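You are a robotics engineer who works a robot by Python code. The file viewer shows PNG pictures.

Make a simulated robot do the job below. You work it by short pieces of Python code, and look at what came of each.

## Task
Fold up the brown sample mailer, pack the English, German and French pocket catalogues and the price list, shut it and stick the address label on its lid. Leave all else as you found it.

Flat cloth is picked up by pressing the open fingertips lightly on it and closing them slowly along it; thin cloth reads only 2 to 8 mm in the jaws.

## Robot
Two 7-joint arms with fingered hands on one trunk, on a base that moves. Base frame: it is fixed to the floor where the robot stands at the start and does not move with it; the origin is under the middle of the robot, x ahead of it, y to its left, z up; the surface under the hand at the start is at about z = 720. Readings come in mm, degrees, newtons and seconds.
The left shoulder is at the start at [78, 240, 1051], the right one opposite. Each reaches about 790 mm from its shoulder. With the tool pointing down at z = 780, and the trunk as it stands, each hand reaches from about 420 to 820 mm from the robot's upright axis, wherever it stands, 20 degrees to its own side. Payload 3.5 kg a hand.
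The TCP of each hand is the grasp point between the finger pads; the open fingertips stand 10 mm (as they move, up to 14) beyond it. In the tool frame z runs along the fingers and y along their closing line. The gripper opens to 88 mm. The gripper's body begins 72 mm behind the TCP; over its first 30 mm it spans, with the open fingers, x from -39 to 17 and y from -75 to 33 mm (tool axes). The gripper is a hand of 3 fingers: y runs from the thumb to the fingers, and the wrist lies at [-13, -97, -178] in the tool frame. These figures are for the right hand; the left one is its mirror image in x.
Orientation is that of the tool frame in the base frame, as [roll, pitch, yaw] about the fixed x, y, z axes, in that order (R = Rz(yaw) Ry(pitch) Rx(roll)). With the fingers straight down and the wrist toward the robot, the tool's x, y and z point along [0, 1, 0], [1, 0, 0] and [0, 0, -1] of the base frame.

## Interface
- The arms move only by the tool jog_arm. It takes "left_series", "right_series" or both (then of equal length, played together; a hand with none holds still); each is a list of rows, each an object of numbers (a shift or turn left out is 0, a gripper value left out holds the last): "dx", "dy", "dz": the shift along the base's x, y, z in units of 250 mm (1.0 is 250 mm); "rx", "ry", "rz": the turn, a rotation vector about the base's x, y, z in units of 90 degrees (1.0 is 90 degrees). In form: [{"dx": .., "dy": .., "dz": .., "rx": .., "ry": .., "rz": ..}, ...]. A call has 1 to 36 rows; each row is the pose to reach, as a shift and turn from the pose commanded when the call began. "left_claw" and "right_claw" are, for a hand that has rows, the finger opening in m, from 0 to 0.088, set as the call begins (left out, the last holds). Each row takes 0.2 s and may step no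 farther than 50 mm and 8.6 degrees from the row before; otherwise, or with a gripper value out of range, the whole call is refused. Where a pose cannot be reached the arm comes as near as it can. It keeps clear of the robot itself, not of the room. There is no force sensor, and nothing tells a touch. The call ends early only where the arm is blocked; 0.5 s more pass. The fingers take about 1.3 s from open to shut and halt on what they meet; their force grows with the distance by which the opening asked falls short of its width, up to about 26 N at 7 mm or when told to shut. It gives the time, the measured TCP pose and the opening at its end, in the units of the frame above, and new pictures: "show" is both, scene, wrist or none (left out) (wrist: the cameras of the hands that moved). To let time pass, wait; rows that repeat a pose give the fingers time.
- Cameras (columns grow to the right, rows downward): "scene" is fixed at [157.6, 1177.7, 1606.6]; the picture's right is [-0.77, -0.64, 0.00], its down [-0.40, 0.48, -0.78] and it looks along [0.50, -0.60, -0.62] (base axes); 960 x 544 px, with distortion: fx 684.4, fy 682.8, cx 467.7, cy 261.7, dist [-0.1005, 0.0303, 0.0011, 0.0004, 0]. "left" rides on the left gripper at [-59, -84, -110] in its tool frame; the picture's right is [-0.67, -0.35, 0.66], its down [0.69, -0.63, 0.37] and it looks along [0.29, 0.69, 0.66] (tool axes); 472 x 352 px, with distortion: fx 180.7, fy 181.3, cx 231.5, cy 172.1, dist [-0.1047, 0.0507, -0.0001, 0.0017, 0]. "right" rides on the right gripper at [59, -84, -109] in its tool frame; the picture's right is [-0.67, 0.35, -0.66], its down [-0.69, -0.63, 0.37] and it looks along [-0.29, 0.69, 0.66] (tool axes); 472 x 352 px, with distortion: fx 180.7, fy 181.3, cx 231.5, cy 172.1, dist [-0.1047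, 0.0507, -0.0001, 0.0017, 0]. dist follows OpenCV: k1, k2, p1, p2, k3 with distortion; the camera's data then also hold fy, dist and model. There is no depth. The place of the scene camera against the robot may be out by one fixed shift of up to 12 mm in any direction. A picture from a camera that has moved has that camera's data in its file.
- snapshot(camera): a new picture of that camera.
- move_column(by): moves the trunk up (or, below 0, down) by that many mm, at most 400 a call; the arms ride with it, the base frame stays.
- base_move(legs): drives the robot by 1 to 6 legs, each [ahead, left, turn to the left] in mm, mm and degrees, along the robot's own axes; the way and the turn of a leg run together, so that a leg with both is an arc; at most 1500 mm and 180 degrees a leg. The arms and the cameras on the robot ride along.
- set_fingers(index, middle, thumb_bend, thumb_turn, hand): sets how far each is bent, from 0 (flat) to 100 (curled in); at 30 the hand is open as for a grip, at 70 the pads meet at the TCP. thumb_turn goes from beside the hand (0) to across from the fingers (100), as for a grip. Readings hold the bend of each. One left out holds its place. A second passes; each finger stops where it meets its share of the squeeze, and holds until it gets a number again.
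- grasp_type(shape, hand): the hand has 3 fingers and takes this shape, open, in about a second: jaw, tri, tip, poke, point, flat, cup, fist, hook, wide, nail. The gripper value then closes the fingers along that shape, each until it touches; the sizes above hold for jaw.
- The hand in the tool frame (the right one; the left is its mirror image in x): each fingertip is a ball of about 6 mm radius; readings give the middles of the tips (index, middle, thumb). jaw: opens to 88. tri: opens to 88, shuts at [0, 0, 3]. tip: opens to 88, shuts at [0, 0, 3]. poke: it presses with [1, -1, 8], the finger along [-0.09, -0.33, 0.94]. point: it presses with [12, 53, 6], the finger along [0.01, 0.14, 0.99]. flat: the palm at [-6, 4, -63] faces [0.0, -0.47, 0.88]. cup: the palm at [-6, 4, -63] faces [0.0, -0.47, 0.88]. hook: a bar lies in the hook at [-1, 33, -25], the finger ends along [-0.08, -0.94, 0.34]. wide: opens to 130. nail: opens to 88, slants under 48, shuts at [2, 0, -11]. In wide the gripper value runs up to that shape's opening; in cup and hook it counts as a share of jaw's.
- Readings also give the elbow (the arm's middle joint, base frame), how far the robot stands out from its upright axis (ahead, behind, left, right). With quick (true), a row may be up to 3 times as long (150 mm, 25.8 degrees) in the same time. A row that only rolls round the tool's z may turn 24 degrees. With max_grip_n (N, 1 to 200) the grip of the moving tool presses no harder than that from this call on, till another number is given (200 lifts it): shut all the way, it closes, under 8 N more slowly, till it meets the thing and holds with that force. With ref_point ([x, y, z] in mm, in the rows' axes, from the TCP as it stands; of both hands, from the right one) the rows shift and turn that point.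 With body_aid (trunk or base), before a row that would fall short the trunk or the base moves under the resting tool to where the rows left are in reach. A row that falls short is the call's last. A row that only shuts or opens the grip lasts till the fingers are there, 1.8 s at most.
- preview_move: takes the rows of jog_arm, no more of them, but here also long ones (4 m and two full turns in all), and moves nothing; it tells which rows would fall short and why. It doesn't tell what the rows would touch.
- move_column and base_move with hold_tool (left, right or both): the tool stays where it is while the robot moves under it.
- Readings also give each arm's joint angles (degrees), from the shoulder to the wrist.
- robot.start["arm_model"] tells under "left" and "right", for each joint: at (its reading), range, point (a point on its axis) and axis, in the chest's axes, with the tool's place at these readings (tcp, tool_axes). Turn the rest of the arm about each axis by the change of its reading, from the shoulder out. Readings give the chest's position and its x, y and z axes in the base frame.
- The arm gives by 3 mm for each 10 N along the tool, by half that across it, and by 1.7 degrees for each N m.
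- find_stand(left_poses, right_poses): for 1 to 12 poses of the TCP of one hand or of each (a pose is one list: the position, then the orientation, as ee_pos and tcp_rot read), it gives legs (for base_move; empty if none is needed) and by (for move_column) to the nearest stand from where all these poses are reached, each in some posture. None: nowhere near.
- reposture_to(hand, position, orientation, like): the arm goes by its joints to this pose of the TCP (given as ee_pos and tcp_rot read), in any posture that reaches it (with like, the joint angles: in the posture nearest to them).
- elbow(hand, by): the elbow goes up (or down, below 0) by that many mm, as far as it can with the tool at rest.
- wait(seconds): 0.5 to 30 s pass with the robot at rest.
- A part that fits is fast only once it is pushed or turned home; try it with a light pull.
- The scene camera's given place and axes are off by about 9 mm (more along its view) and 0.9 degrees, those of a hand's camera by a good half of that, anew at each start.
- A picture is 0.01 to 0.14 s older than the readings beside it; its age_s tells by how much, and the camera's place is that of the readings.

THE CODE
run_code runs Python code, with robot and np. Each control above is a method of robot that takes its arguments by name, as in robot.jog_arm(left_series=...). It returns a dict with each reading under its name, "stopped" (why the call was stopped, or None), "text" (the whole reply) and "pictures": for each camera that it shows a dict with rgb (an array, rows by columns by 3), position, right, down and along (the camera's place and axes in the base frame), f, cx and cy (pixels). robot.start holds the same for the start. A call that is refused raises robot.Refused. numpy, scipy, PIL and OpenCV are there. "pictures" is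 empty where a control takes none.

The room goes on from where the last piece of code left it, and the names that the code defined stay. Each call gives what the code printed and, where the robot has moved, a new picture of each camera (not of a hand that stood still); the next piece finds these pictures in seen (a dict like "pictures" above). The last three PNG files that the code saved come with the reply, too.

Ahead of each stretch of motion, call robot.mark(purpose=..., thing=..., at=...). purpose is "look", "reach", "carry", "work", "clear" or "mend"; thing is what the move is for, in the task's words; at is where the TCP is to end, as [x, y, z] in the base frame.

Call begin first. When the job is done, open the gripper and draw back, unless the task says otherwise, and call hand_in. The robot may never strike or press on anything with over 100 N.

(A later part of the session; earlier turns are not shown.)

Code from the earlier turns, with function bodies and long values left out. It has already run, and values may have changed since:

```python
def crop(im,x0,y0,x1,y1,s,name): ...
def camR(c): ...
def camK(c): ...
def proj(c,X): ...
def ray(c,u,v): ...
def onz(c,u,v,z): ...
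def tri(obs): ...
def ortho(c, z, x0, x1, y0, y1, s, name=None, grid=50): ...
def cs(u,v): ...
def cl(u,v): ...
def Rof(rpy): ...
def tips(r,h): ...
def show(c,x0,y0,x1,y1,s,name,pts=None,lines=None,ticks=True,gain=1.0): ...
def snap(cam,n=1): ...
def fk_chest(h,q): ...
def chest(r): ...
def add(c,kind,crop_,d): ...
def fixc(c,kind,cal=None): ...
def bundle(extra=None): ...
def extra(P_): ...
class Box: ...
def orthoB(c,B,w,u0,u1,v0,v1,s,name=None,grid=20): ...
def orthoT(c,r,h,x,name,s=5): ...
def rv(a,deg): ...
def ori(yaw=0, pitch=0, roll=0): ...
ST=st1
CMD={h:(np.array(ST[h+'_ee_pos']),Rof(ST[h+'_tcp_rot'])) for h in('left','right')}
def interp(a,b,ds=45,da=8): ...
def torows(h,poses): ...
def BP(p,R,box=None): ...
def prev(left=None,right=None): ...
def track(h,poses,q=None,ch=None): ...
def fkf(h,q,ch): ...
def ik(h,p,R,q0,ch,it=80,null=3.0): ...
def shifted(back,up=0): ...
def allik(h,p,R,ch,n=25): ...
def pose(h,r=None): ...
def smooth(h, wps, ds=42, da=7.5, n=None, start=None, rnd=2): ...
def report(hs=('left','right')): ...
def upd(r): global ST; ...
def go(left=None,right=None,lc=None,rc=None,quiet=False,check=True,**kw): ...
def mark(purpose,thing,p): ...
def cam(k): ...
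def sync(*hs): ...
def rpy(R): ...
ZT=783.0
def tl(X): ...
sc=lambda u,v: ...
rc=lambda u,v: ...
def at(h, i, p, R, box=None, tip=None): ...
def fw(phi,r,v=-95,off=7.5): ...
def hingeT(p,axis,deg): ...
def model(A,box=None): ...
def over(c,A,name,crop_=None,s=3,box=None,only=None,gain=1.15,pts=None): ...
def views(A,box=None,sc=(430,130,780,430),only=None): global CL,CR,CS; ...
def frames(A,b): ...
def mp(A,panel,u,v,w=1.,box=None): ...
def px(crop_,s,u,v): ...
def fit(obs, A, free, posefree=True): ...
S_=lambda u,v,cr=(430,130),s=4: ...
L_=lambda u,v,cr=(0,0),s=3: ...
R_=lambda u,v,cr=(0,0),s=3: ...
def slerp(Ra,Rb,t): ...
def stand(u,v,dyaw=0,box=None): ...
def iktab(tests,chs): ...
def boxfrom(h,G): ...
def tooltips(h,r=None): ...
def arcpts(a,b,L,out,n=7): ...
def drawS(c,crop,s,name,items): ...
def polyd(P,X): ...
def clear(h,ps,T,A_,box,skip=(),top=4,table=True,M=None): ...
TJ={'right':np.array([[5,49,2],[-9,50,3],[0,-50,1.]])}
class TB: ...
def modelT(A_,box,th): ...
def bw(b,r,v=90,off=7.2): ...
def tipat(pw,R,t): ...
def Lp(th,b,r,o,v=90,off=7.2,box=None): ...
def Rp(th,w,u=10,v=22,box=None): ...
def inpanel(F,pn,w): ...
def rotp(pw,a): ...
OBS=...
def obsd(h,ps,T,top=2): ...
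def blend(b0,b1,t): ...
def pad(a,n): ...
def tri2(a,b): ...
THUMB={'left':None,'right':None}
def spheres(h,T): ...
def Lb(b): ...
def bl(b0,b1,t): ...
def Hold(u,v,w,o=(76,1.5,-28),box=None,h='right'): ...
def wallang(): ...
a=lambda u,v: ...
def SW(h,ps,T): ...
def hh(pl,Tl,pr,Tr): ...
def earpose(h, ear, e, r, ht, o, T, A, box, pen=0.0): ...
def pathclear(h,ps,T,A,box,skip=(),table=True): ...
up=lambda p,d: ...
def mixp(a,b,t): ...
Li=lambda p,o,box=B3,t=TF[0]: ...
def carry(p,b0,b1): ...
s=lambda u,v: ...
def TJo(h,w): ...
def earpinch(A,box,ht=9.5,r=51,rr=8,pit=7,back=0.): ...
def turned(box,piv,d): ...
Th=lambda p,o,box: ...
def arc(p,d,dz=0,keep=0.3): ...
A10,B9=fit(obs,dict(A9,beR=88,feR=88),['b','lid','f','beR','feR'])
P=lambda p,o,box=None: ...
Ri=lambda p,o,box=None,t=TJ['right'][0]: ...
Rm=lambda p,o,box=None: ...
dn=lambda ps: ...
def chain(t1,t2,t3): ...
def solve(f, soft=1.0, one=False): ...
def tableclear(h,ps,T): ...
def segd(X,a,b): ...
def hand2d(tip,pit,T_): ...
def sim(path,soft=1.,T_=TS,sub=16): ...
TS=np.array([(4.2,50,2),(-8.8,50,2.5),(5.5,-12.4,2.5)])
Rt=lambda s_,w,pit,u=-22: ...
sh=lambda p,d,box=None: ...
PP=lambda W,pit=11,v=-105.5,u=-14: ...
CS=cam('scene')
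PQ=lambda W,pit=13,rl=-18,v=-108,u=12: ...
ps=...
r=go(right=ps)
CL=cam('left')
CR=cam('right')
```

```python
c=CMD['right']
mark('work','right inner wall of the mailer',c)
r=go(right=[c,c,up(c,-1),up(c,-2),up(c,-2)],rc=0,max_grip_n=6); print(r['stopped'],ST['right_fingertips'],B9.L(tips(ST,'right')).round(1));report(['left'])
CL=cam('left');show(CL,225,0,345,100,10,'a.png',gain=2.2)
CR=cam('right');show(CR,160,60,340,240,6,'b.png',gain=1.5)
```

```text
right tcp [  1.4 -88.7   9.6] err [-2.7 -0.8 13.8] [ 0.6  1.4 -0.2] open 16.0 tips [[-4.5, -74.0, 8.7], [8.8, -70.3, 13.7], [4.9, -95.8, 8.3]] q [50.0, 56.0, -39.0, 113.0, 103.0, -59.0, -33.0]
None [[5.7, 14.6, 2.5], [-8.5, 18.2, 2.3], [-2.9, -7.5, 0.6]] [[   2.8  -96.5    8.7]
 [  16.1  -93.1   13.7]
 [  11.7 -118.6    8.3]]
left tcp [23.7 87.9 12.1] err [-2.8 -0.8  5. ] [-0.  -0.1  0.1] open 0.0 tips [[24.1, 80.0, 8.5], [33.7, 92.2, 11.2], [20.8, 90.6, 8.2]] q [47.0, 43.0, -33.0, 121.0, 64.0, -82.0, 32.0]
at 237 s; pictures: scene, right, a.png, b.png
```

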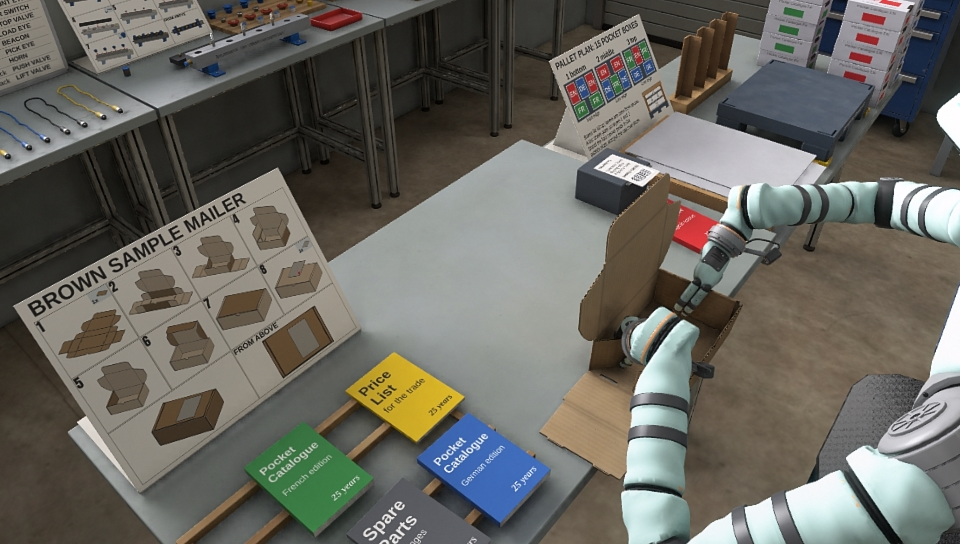

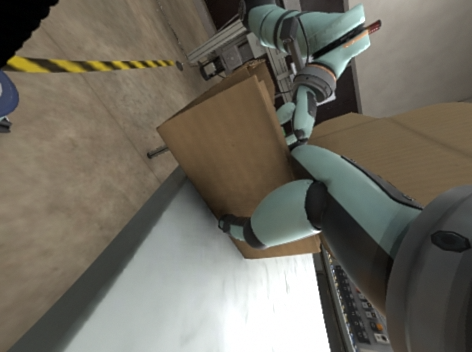

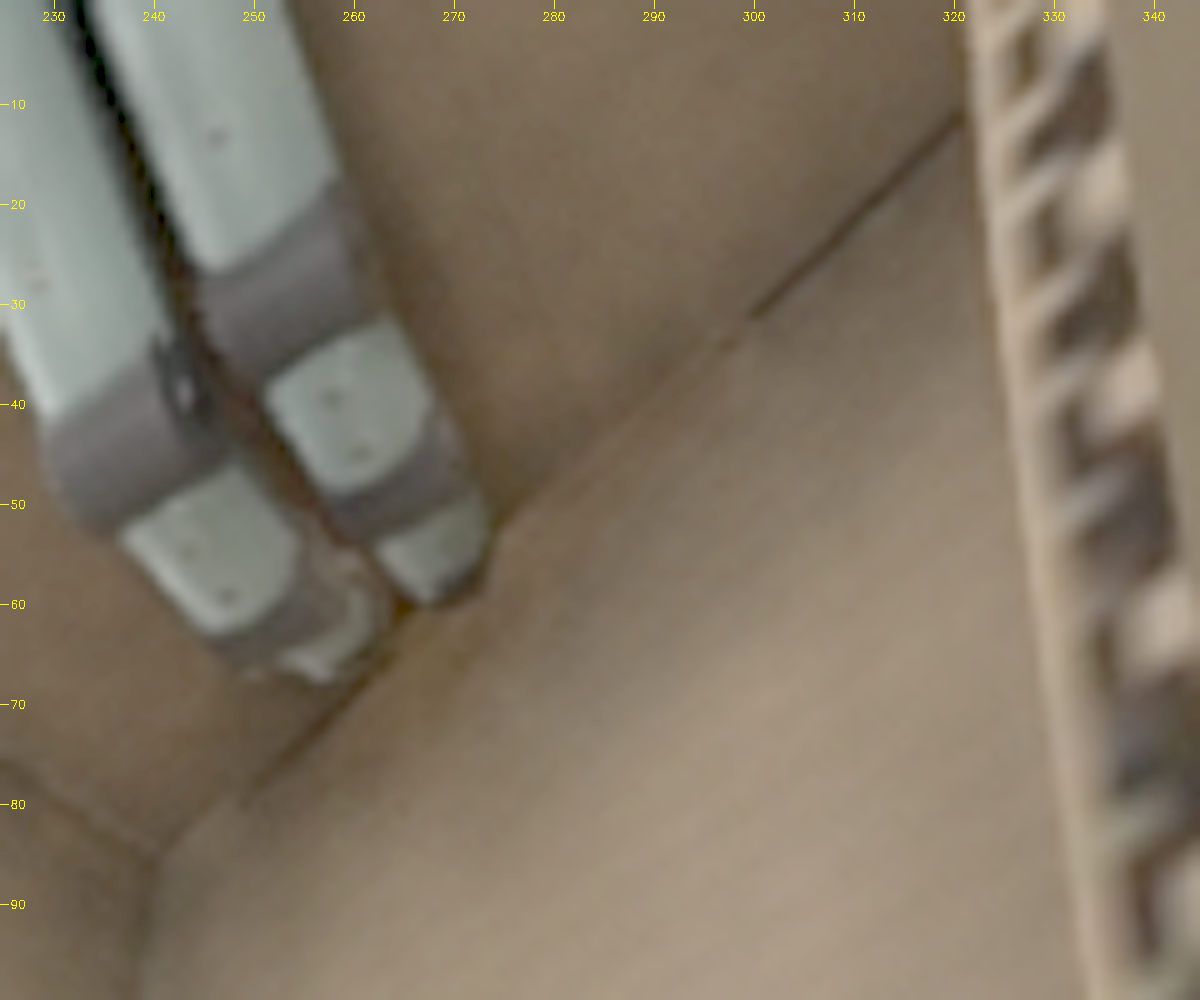

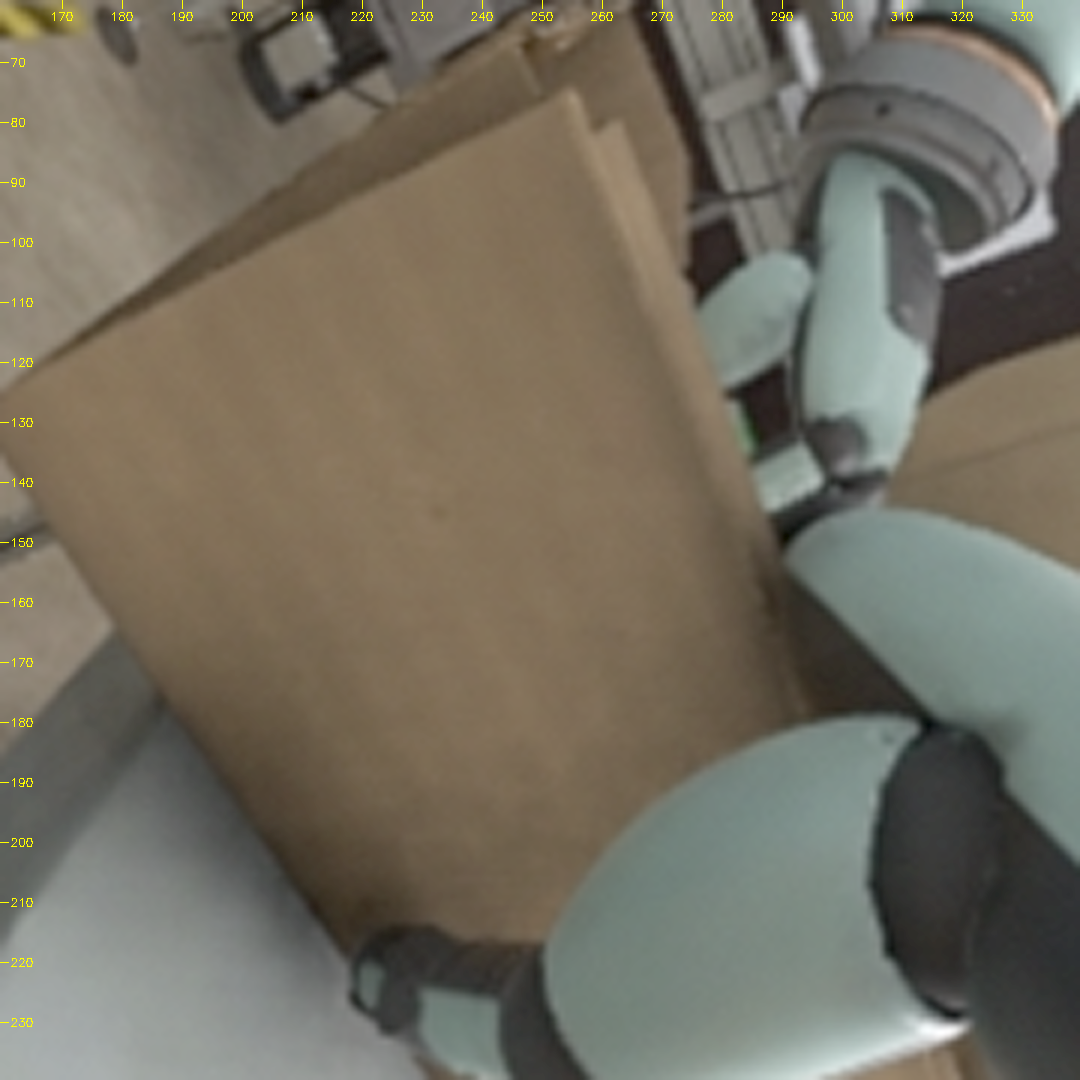

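```python
c=CMD['right']
mark('clear','right inner wall of the mailer',PQ(18,12,v=-110))
r=go(right=[c,c,c],rc=28,max_grip_n=200,quiet=True)
CL=cam('left');show(CL,225,0,345,100,10,'a.png',gain=2.2)
r=go(right=[PQ(0,12,v=-110),PQ(7,12,v=-110),PQ(14,12,v=-110),PQ(18,12,v=-110)]); print(r['stopped'],ST['right_fingertips'],B9.L(tips(ST,'right')).round(1));report(['left'])
CL=cam('left');show(CL,225,0,345,100,10,'b.png',gain=2.2)
CR=cam('right');show(CR,160,60,340,240,6,'c.png',gain=1.5)
```

```text
right tcp [  3.1 -89.   20.4] err [-1.  -1.1 -0.4] [ 0.2 -0.1  0.2] open 29.8 tips [[-3.1, -67.7, 20.5], [10.7, -68.1, 24.8], [5.9, -109.3, 13.3]] q [51.0, 57.0, -39.0, 115.0, 102.0, -60.0, -32.0]
None [[5.4, 21.3, 2.7], [-9.0, 20.6, 2.7], [-0.1, -21.5, 3.0]] [[   4.3  -90.3   20.5]
 [  18.   -91.    24.8]
 [  12.5 -132.1   13.3]]
left tcp [24.7 87.7 12.1] err [-1.8 -1.   5. ] [ 0.  -0.2  0. ] open 0.0 tips [[25.1, 79.8, 8.5], [34.7, 92.0, 11.2], [21.8, 90.4, 8.2]] q [47.0, 43.0, -33.0, 121.0, 64.0, -82.0, 32.0]
at 241 s; pictures: scene, right, a.png, b.png, c.png
```

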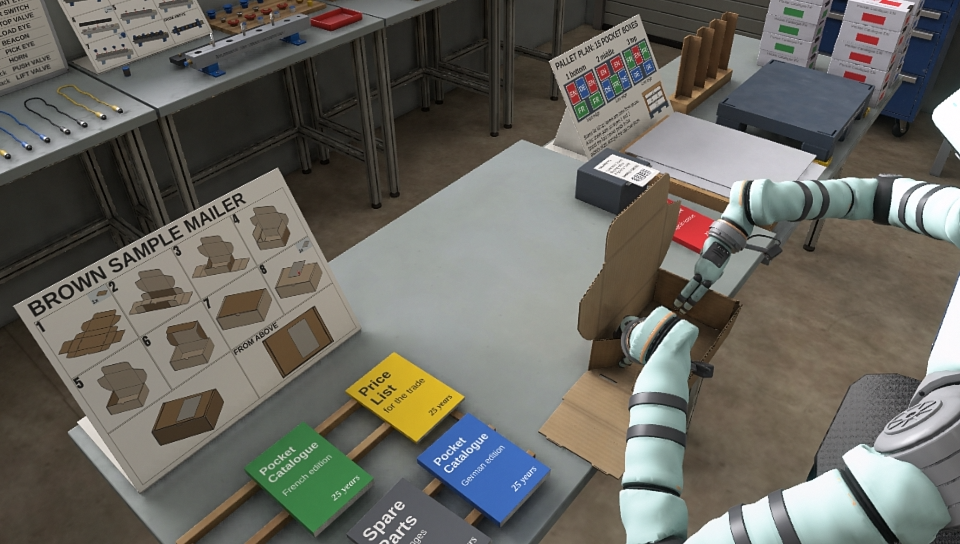

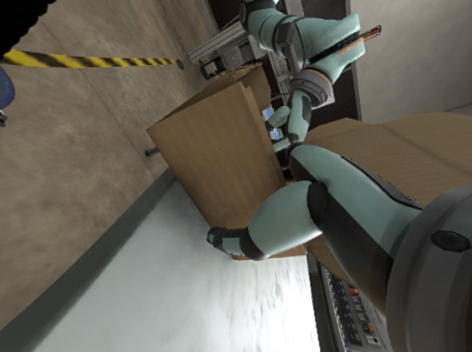

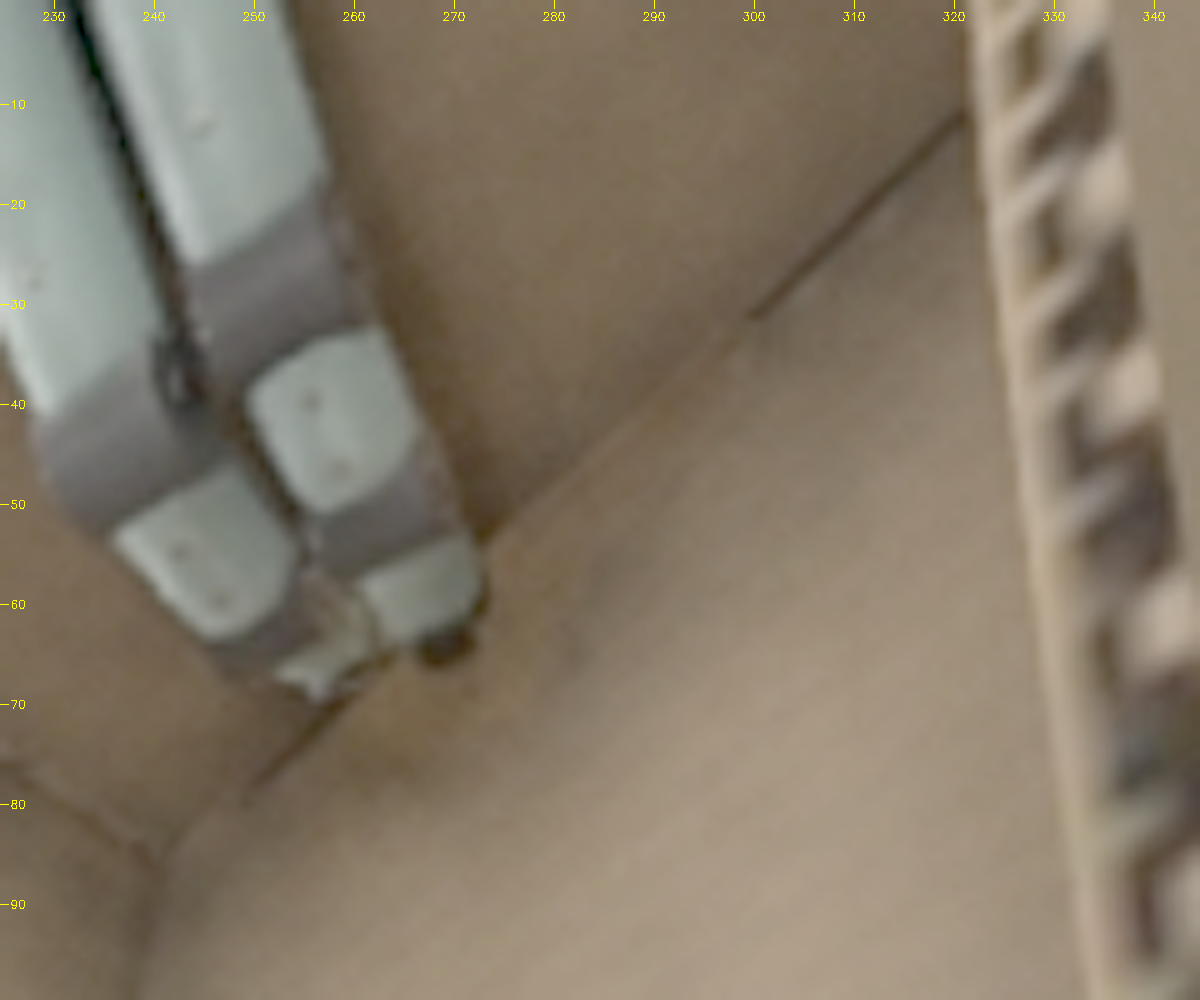

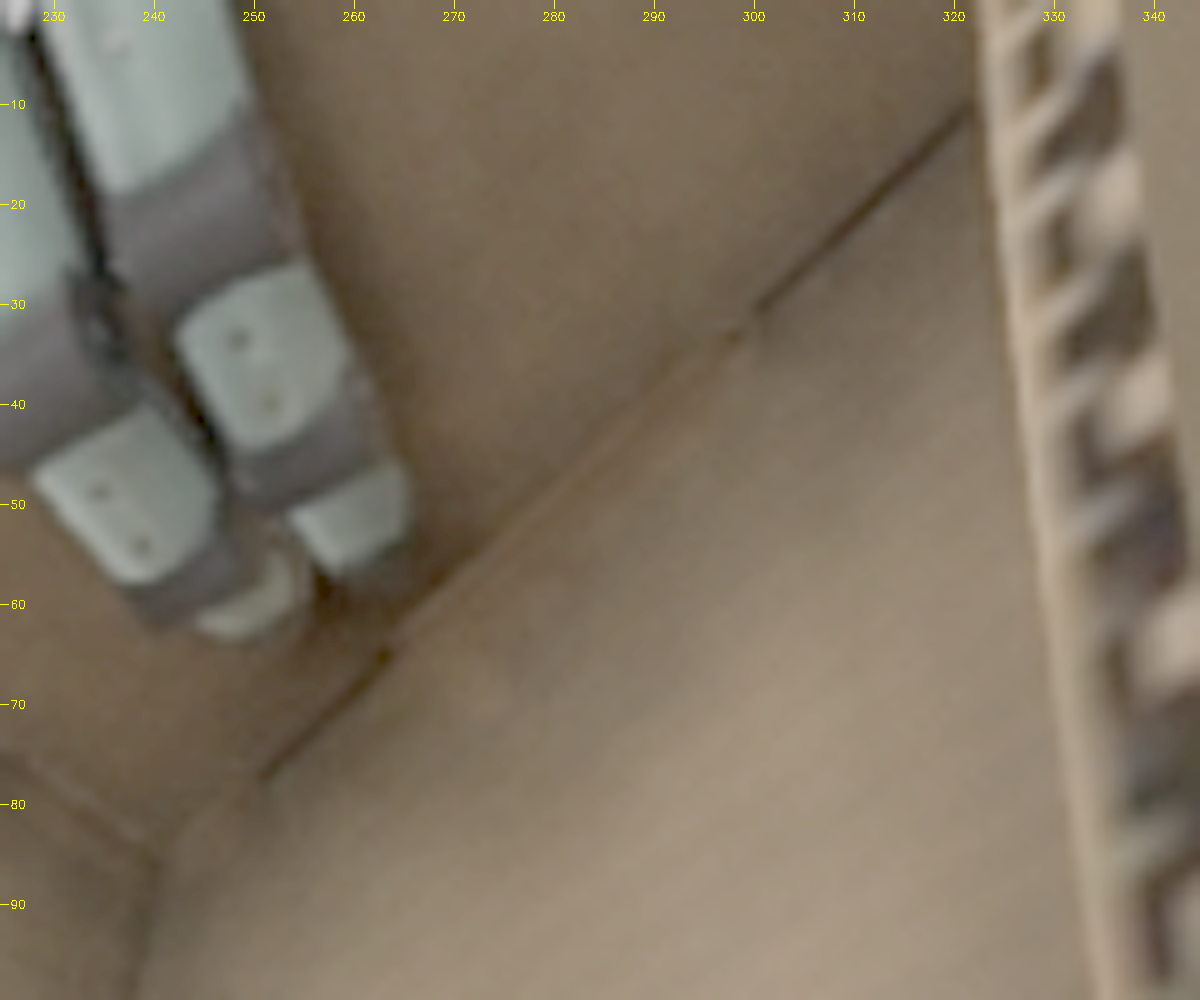

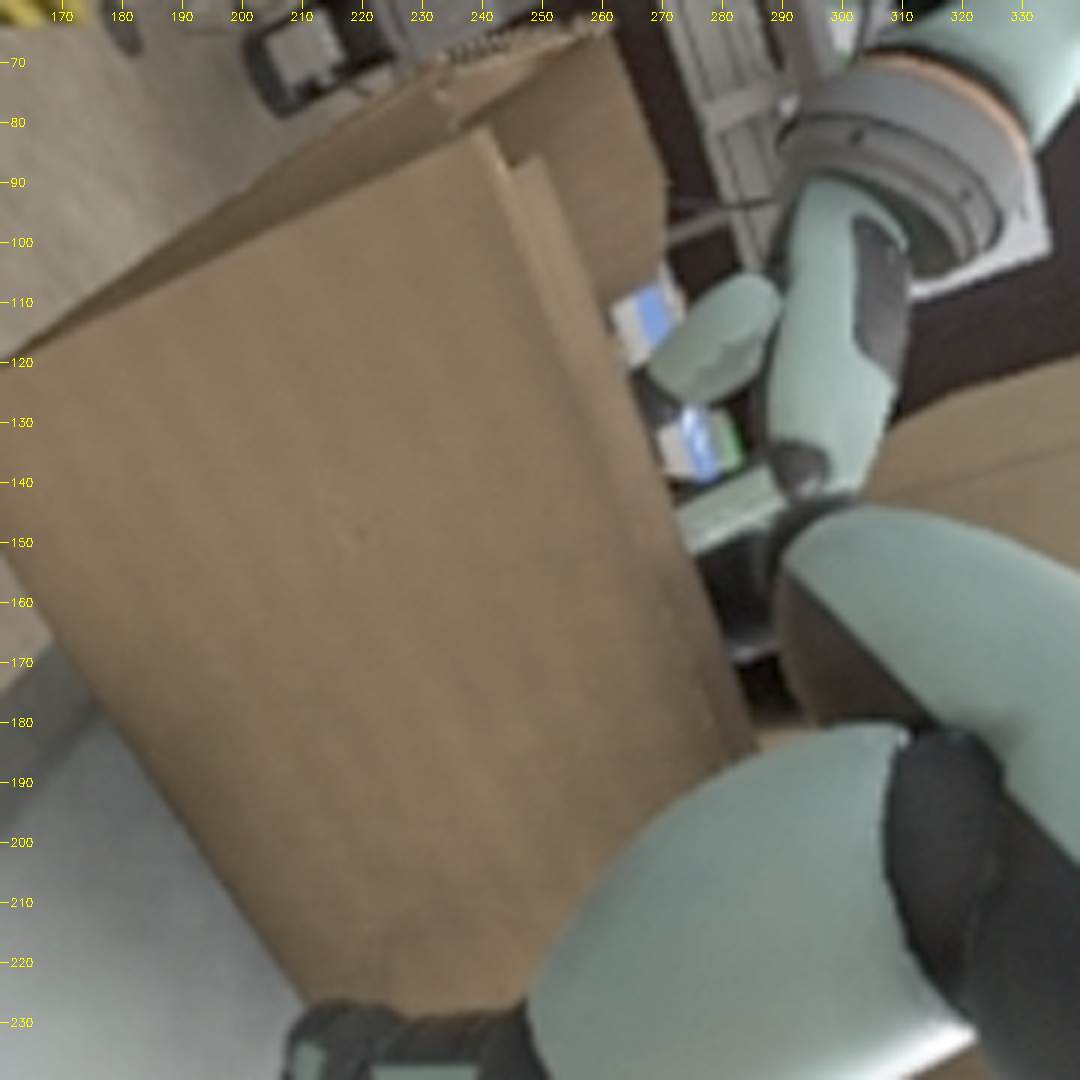

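```python
B10=Box(423.3,388.5,1.0,ZT); A12=dict(f=85,b=89,lid=0,feR=90,beR=90,oR=89,iR=181,feL=86,beL=124)
H4=Hold(-8,-30,0.5,(86,1.5,-8),B10)
P=lambda p,o,box=None:BP(p,ori(*o),box or B10)
pr=smooth('right',[P((5,-110,96),(89,5,-13)),P((-5,-36,98),(87,2,-9)),up(H4,10)])+[H4]
T=TJ['right']
print(len(pr),pathclear('right',dn(pr[3:]),T,A12,B10,skip=('base',),table=False),min(hh(CMD['left'],TJo('left',2),p,T) for p in pr))
print([B10.L(p[0]).round().tolist() for p in pr])
```

```text
7 ((10.8, 'iR', 'th7'), 0) (22.8, 'palm', 'mid4')
[[10.0, -110.0, 45.0], [5.0, -103.0, 85.0], [-1.0, -66.0, 97.0], [-6.0, -37.0, 73.0], [-7.0, -31.0, 32.0], [-8.0, -30.0, 12.0], [-8.0, -30.0, 2.0]]
at 241 s; pictures: none, as the robot has not moved
```

```python
mark('reach','base of the mailer',H4)
r=go(right=pr,rc=88); report(['left'])
views(A12,B10,sc=(590,200,790,400),only=('base','f','oR','iR','feL'))
show(CR,60,250,280,352,6,'a.png',gain=1.8)
```

```text
right tcp [-20.1  -7.3   6.6] err [-2.9  1.3  4.7] [-0.3 -0.4  0.1] open 81.1 tips [[-22.7, 41.9, 4.7], [-7.3, 42.6, 5.8], [-21.5, -57.0, 4.2]] q [68.0, 45.0, -56.0, 113.0, 89.0, -69.0, 4.0]
left tcp [24.1 88.  12. ] err [-2.4 -0.7  4.9] [-0.  -0.1  0.2] open 0.0 tips [[24.6, 80.1, 8.4], [34.1, 92.3, 11.1], [22.7, 91.0, 9.5]] q [47.0, 43.0, -33.0, 121.0, 64.0, -82.0, 32.0]
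at 243 s; pictures: scene, right, b.png, c.png, a.png
```

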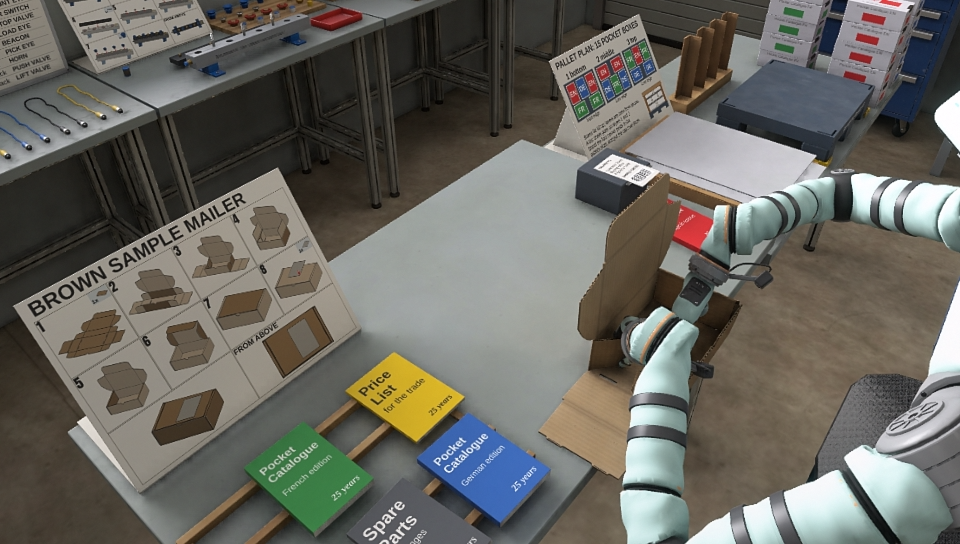

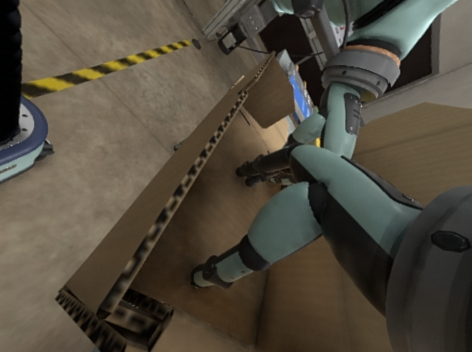

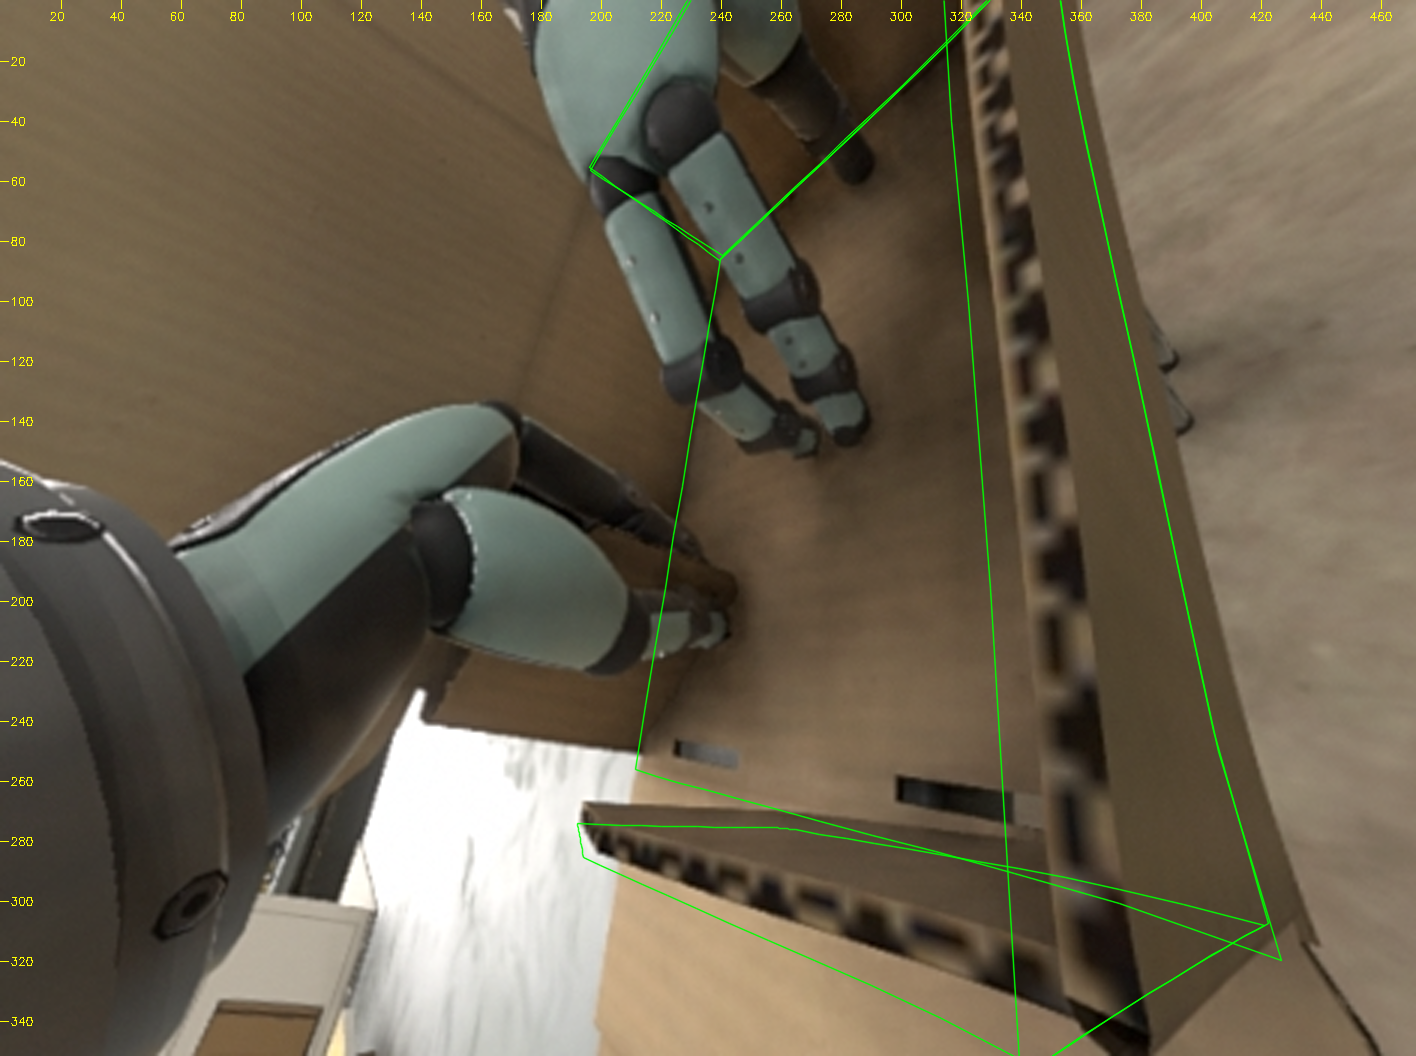

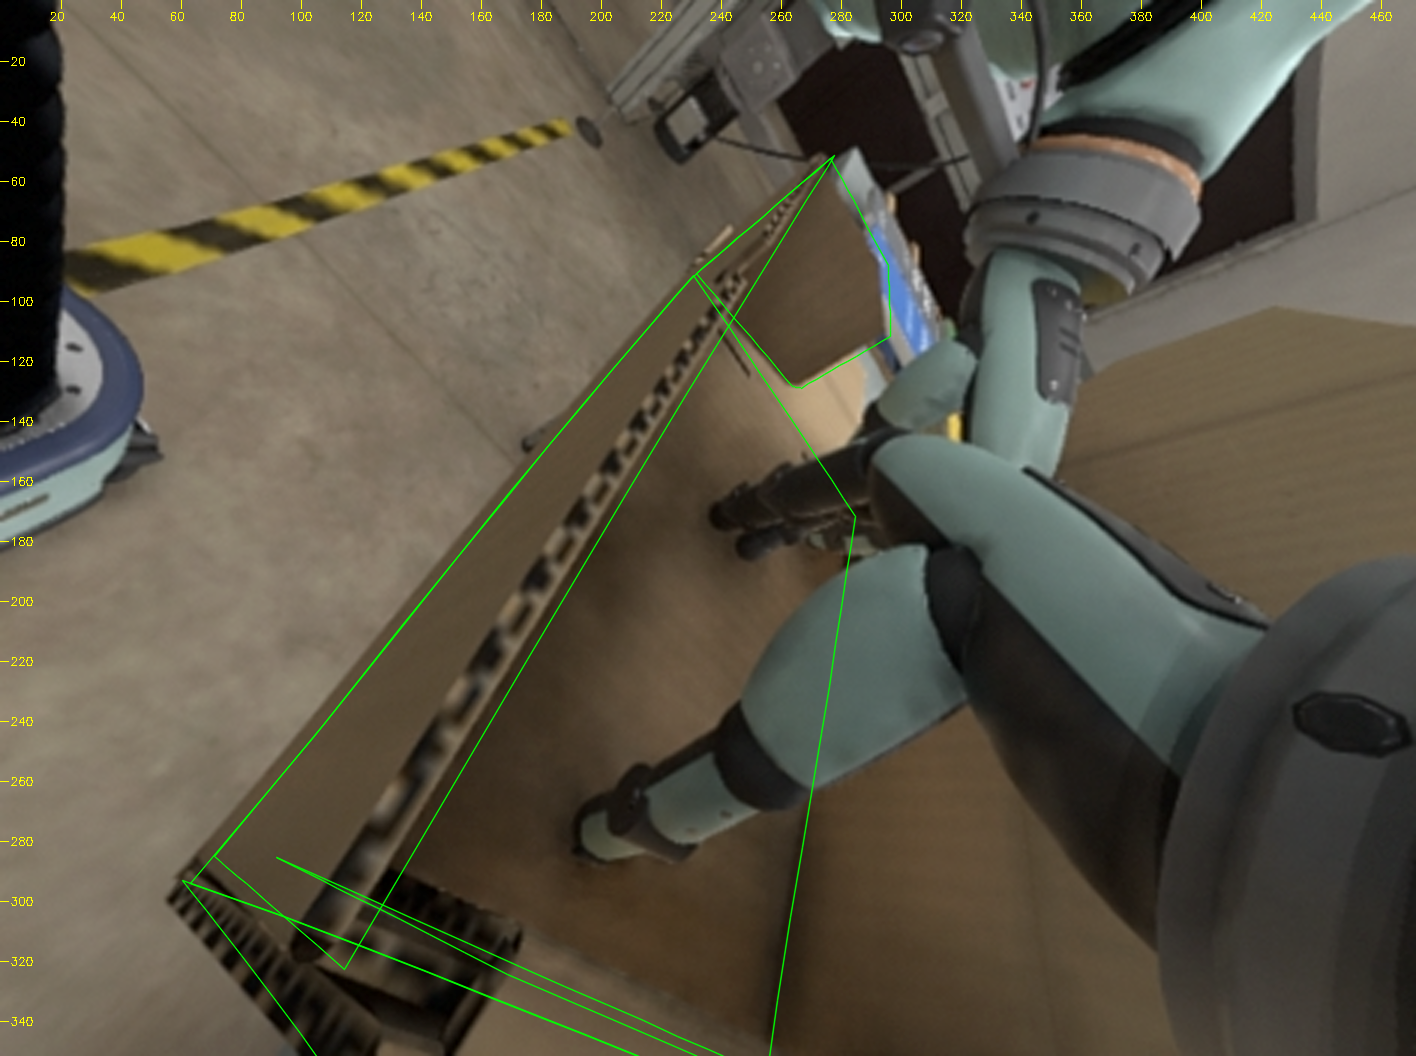

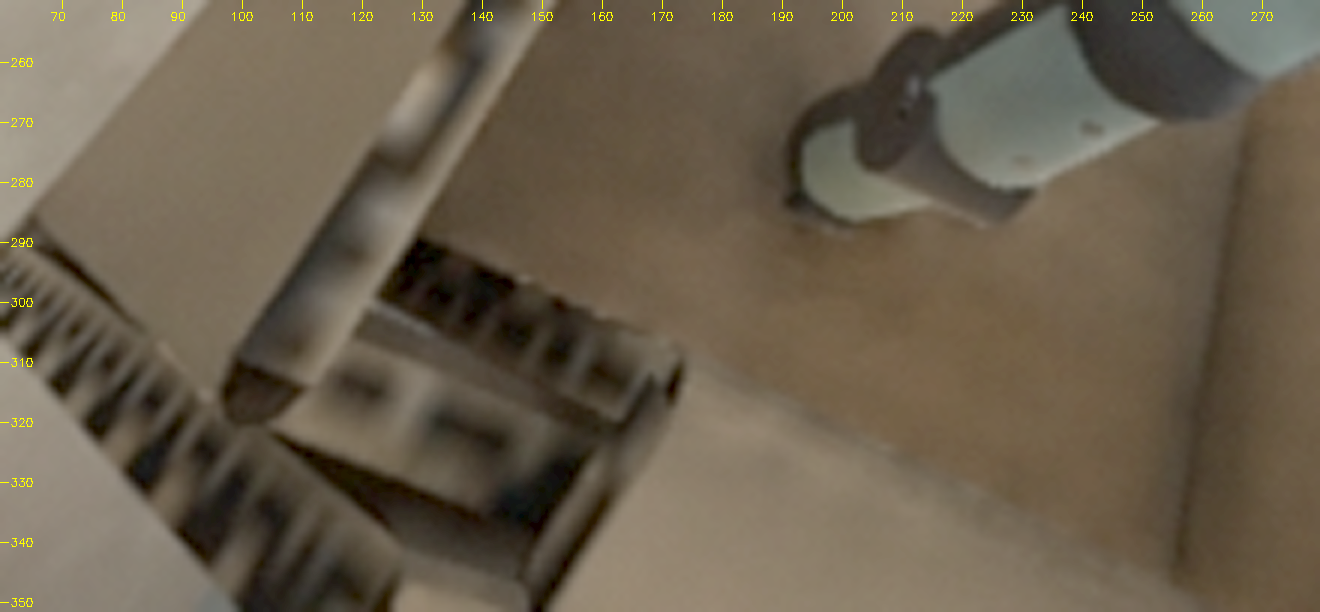

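```python
import inspect
report()
views(A12,B10)
```

```text
left tcp [24.1 88.  12. ] err [-2.4 -0.7  4.9] [-0.  -0.1  0.2] open 0.0 tips [[24.6, 80.1, 8.4], [34.1, 92.3, 11.1], [22.7, 91.0, 9.5]] q [47.0, 43.0, -33.0, 121.0, 64.0, -82.0, 32.0]
right tcp [-20.1  -7.3   6.6] err [-2.9  1.3  4.7] [-0.3 -0.4  0.1] open 81.1 tips [[-22.7, 41.9, 4.7], [-7.3, 42.6, 5.8], [-21.5, -57.0, 4.2]] q [68.0, 45.0, -56.0, 113.0, 89.0, -69.0, 4.0]
at 246 s; pictures: a.png, b.png, c.png
```

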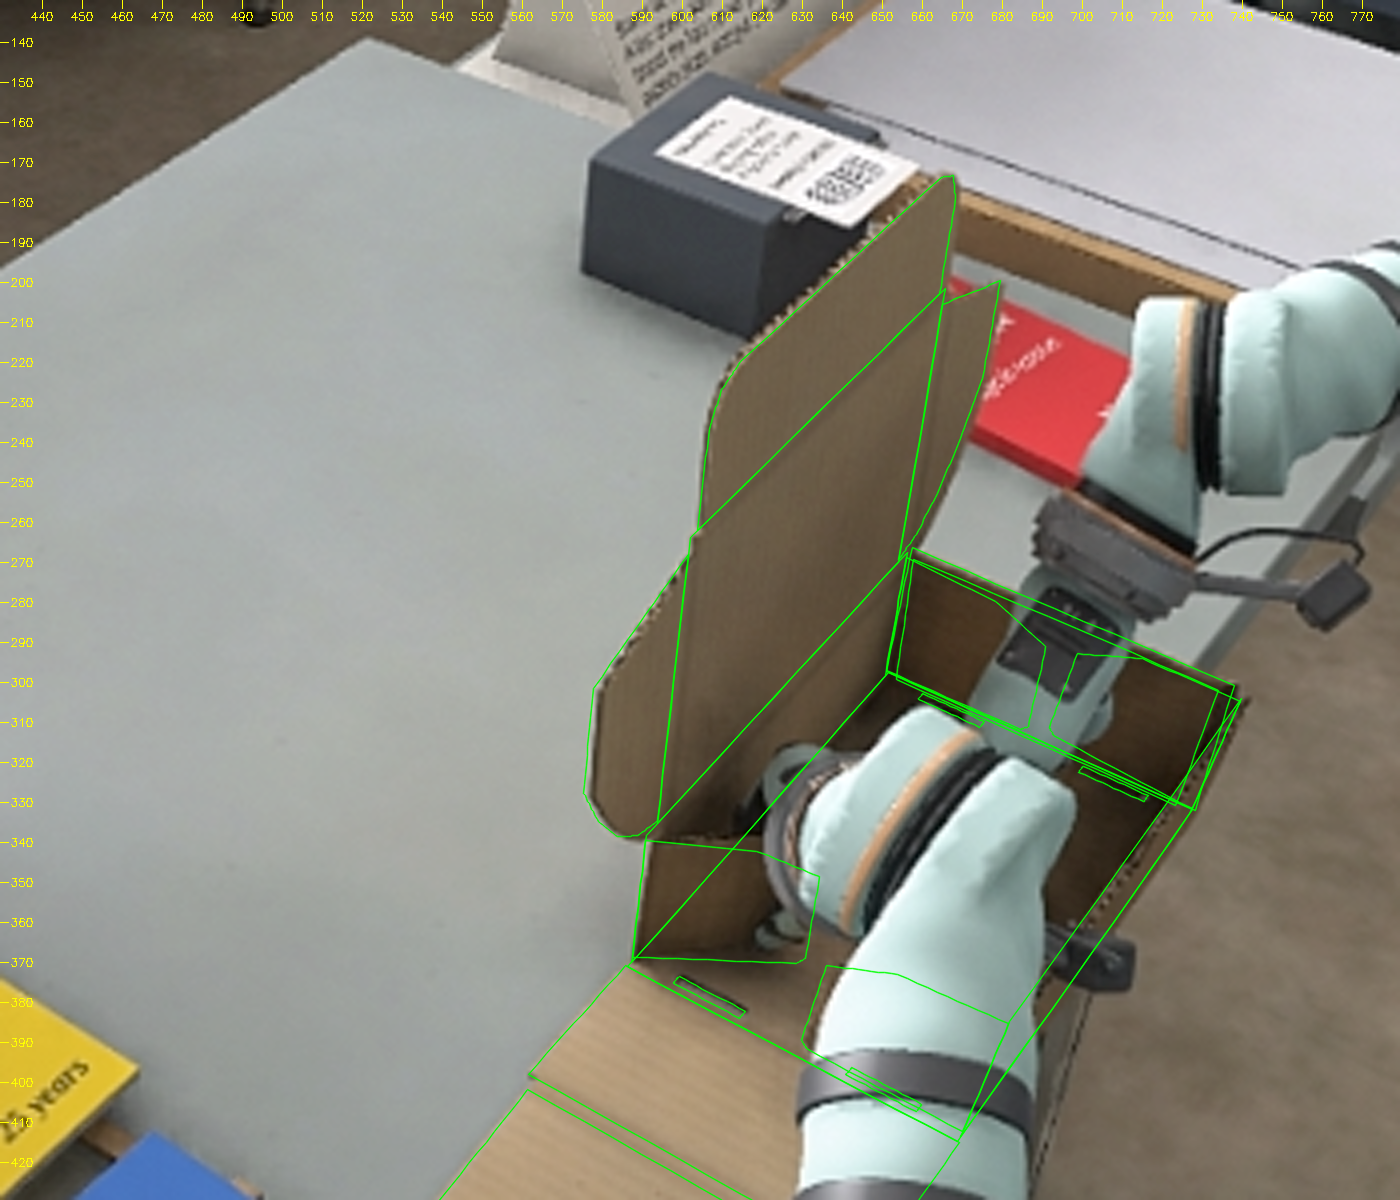

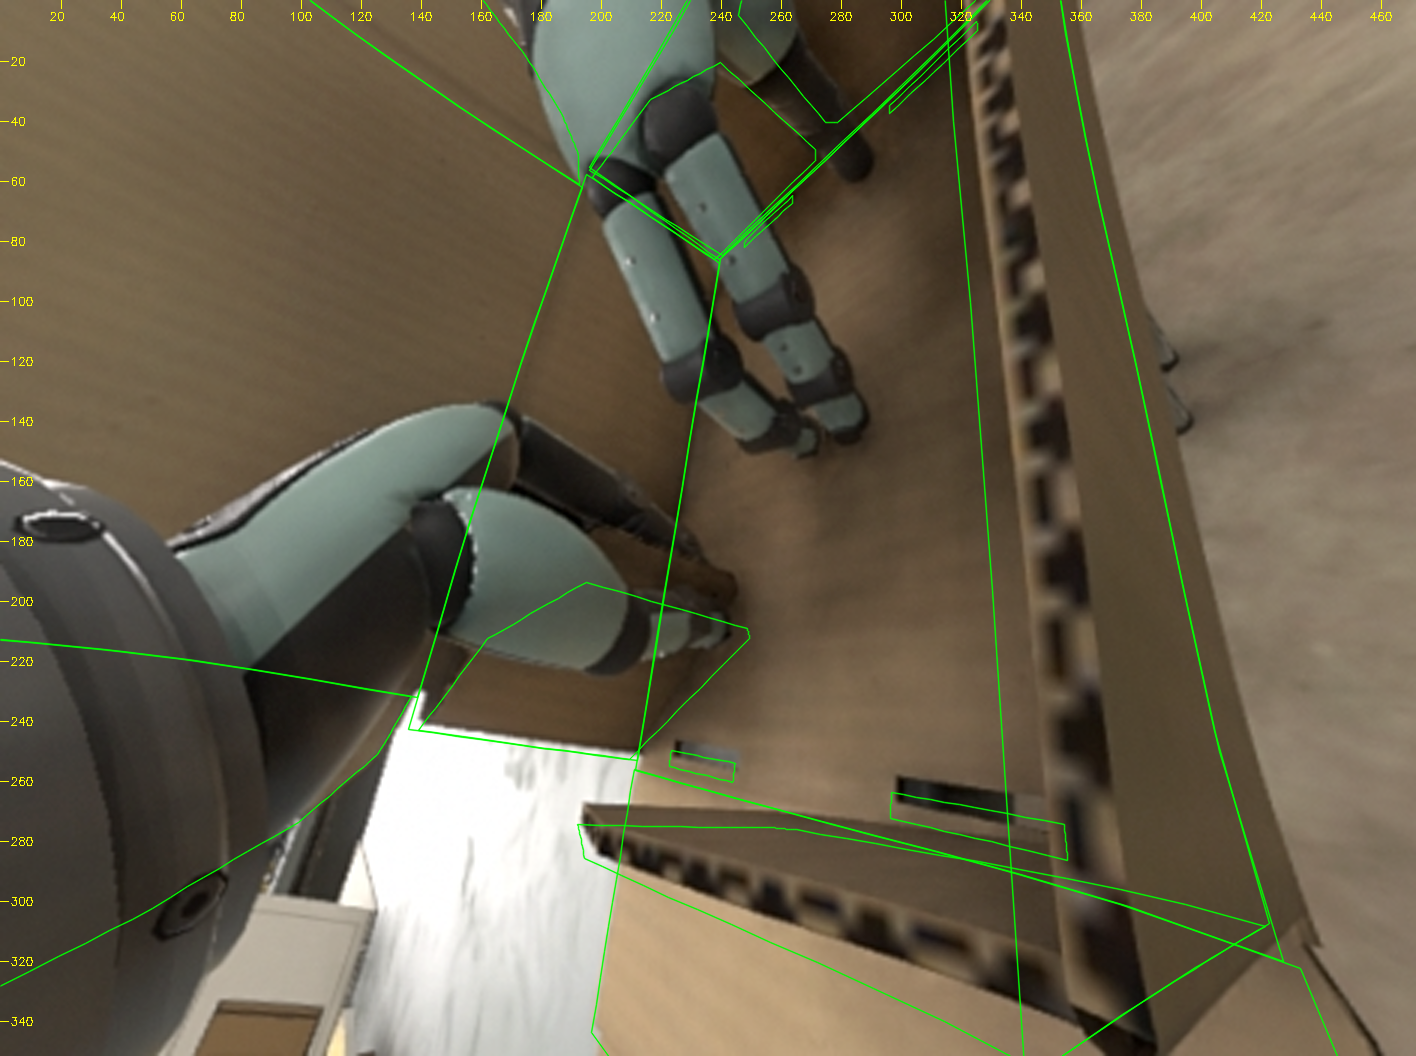

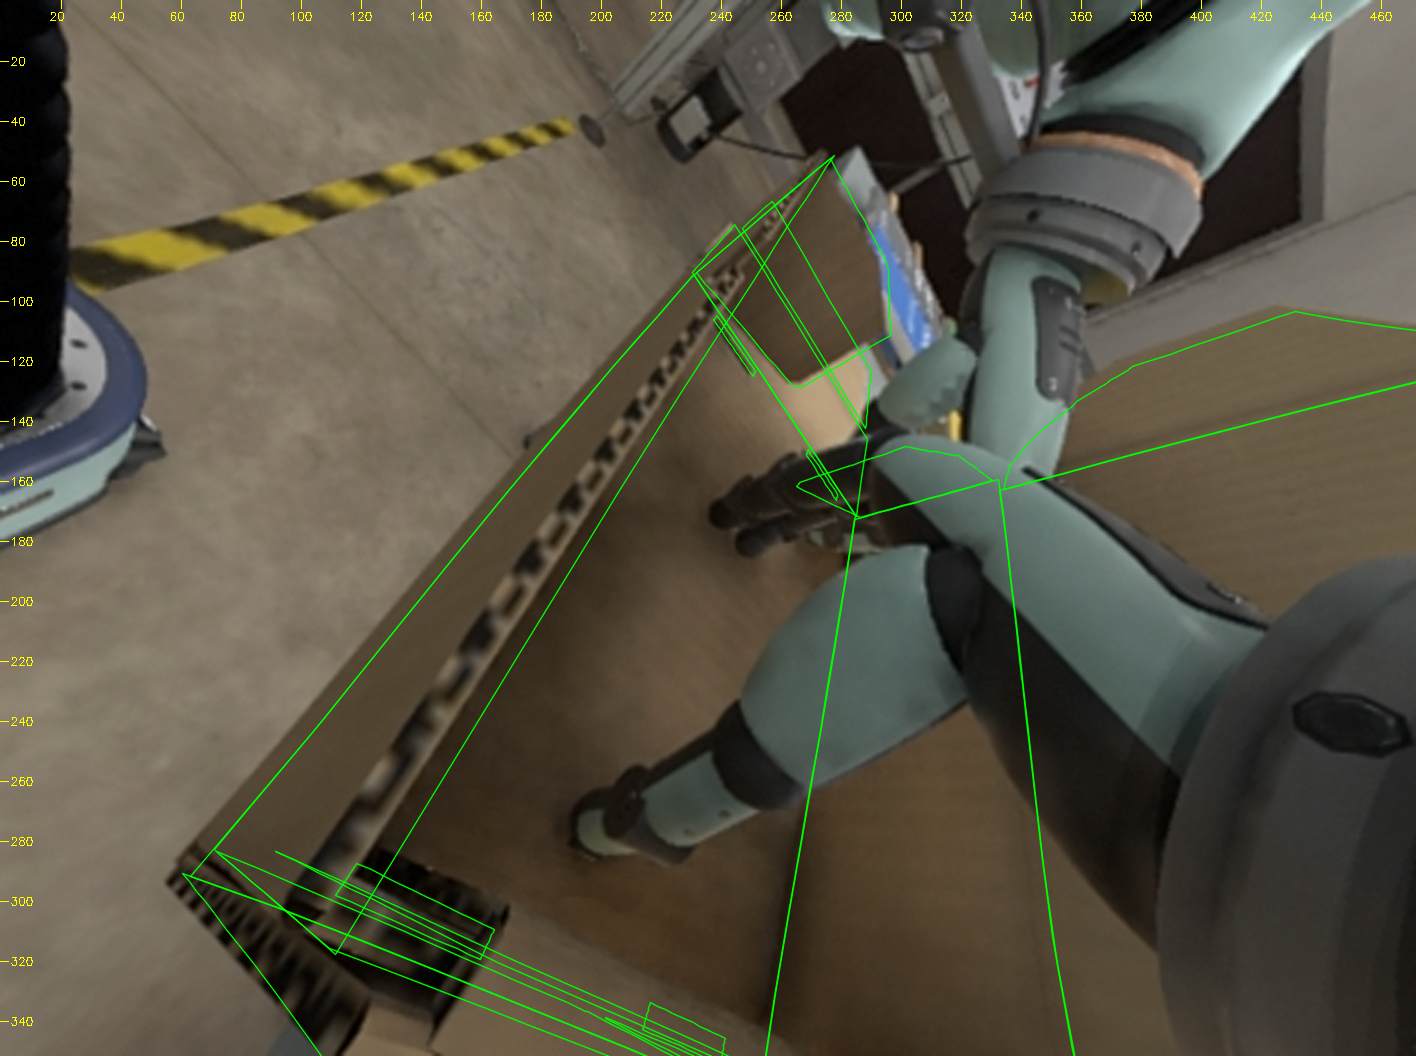

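```python
print(OBS, TJ, TS, THUMB)
show(CS,640,255,760,345,10,'a.png',gain=1.8)
show(CL,180,0,340,100,8,'b.png',gain=1.8)
show(CR,20,230,260,352,6,'c.png',gain=1.8)
```

```text
{'german': (425, 576, 692, 802, 807.5), 'price': (598, 746, 669, 775, 800.5), 'french': (600, 748, 856, 961, 805), 'grey': (420, 570, 830, 940, 808), 'bar': (400, 770, 683, 712, 795), 'english': (473, 631, -12, 112, 794), 'printer': (674, 779, -25, 92, 853), 'label': (640, 755, -6, 71, 856)} {'right': array([[  5.,  49.,   2.],
       [ -9.,  50.,   3.],
       [  0., -50.,   1.]]), 'left': array([[ -5.,  49.,   2.],
       [  9.,  50.,   3.],
       [ -0., -50.,   1.]])} [[  4.2  50.    2. ]
 [ -8.8  50.    2.5]
 [  5.5 -12.4   2.5]] {'left': None, 'right': None}
at 246 s; pictures: a.png, b.png, c.png
```

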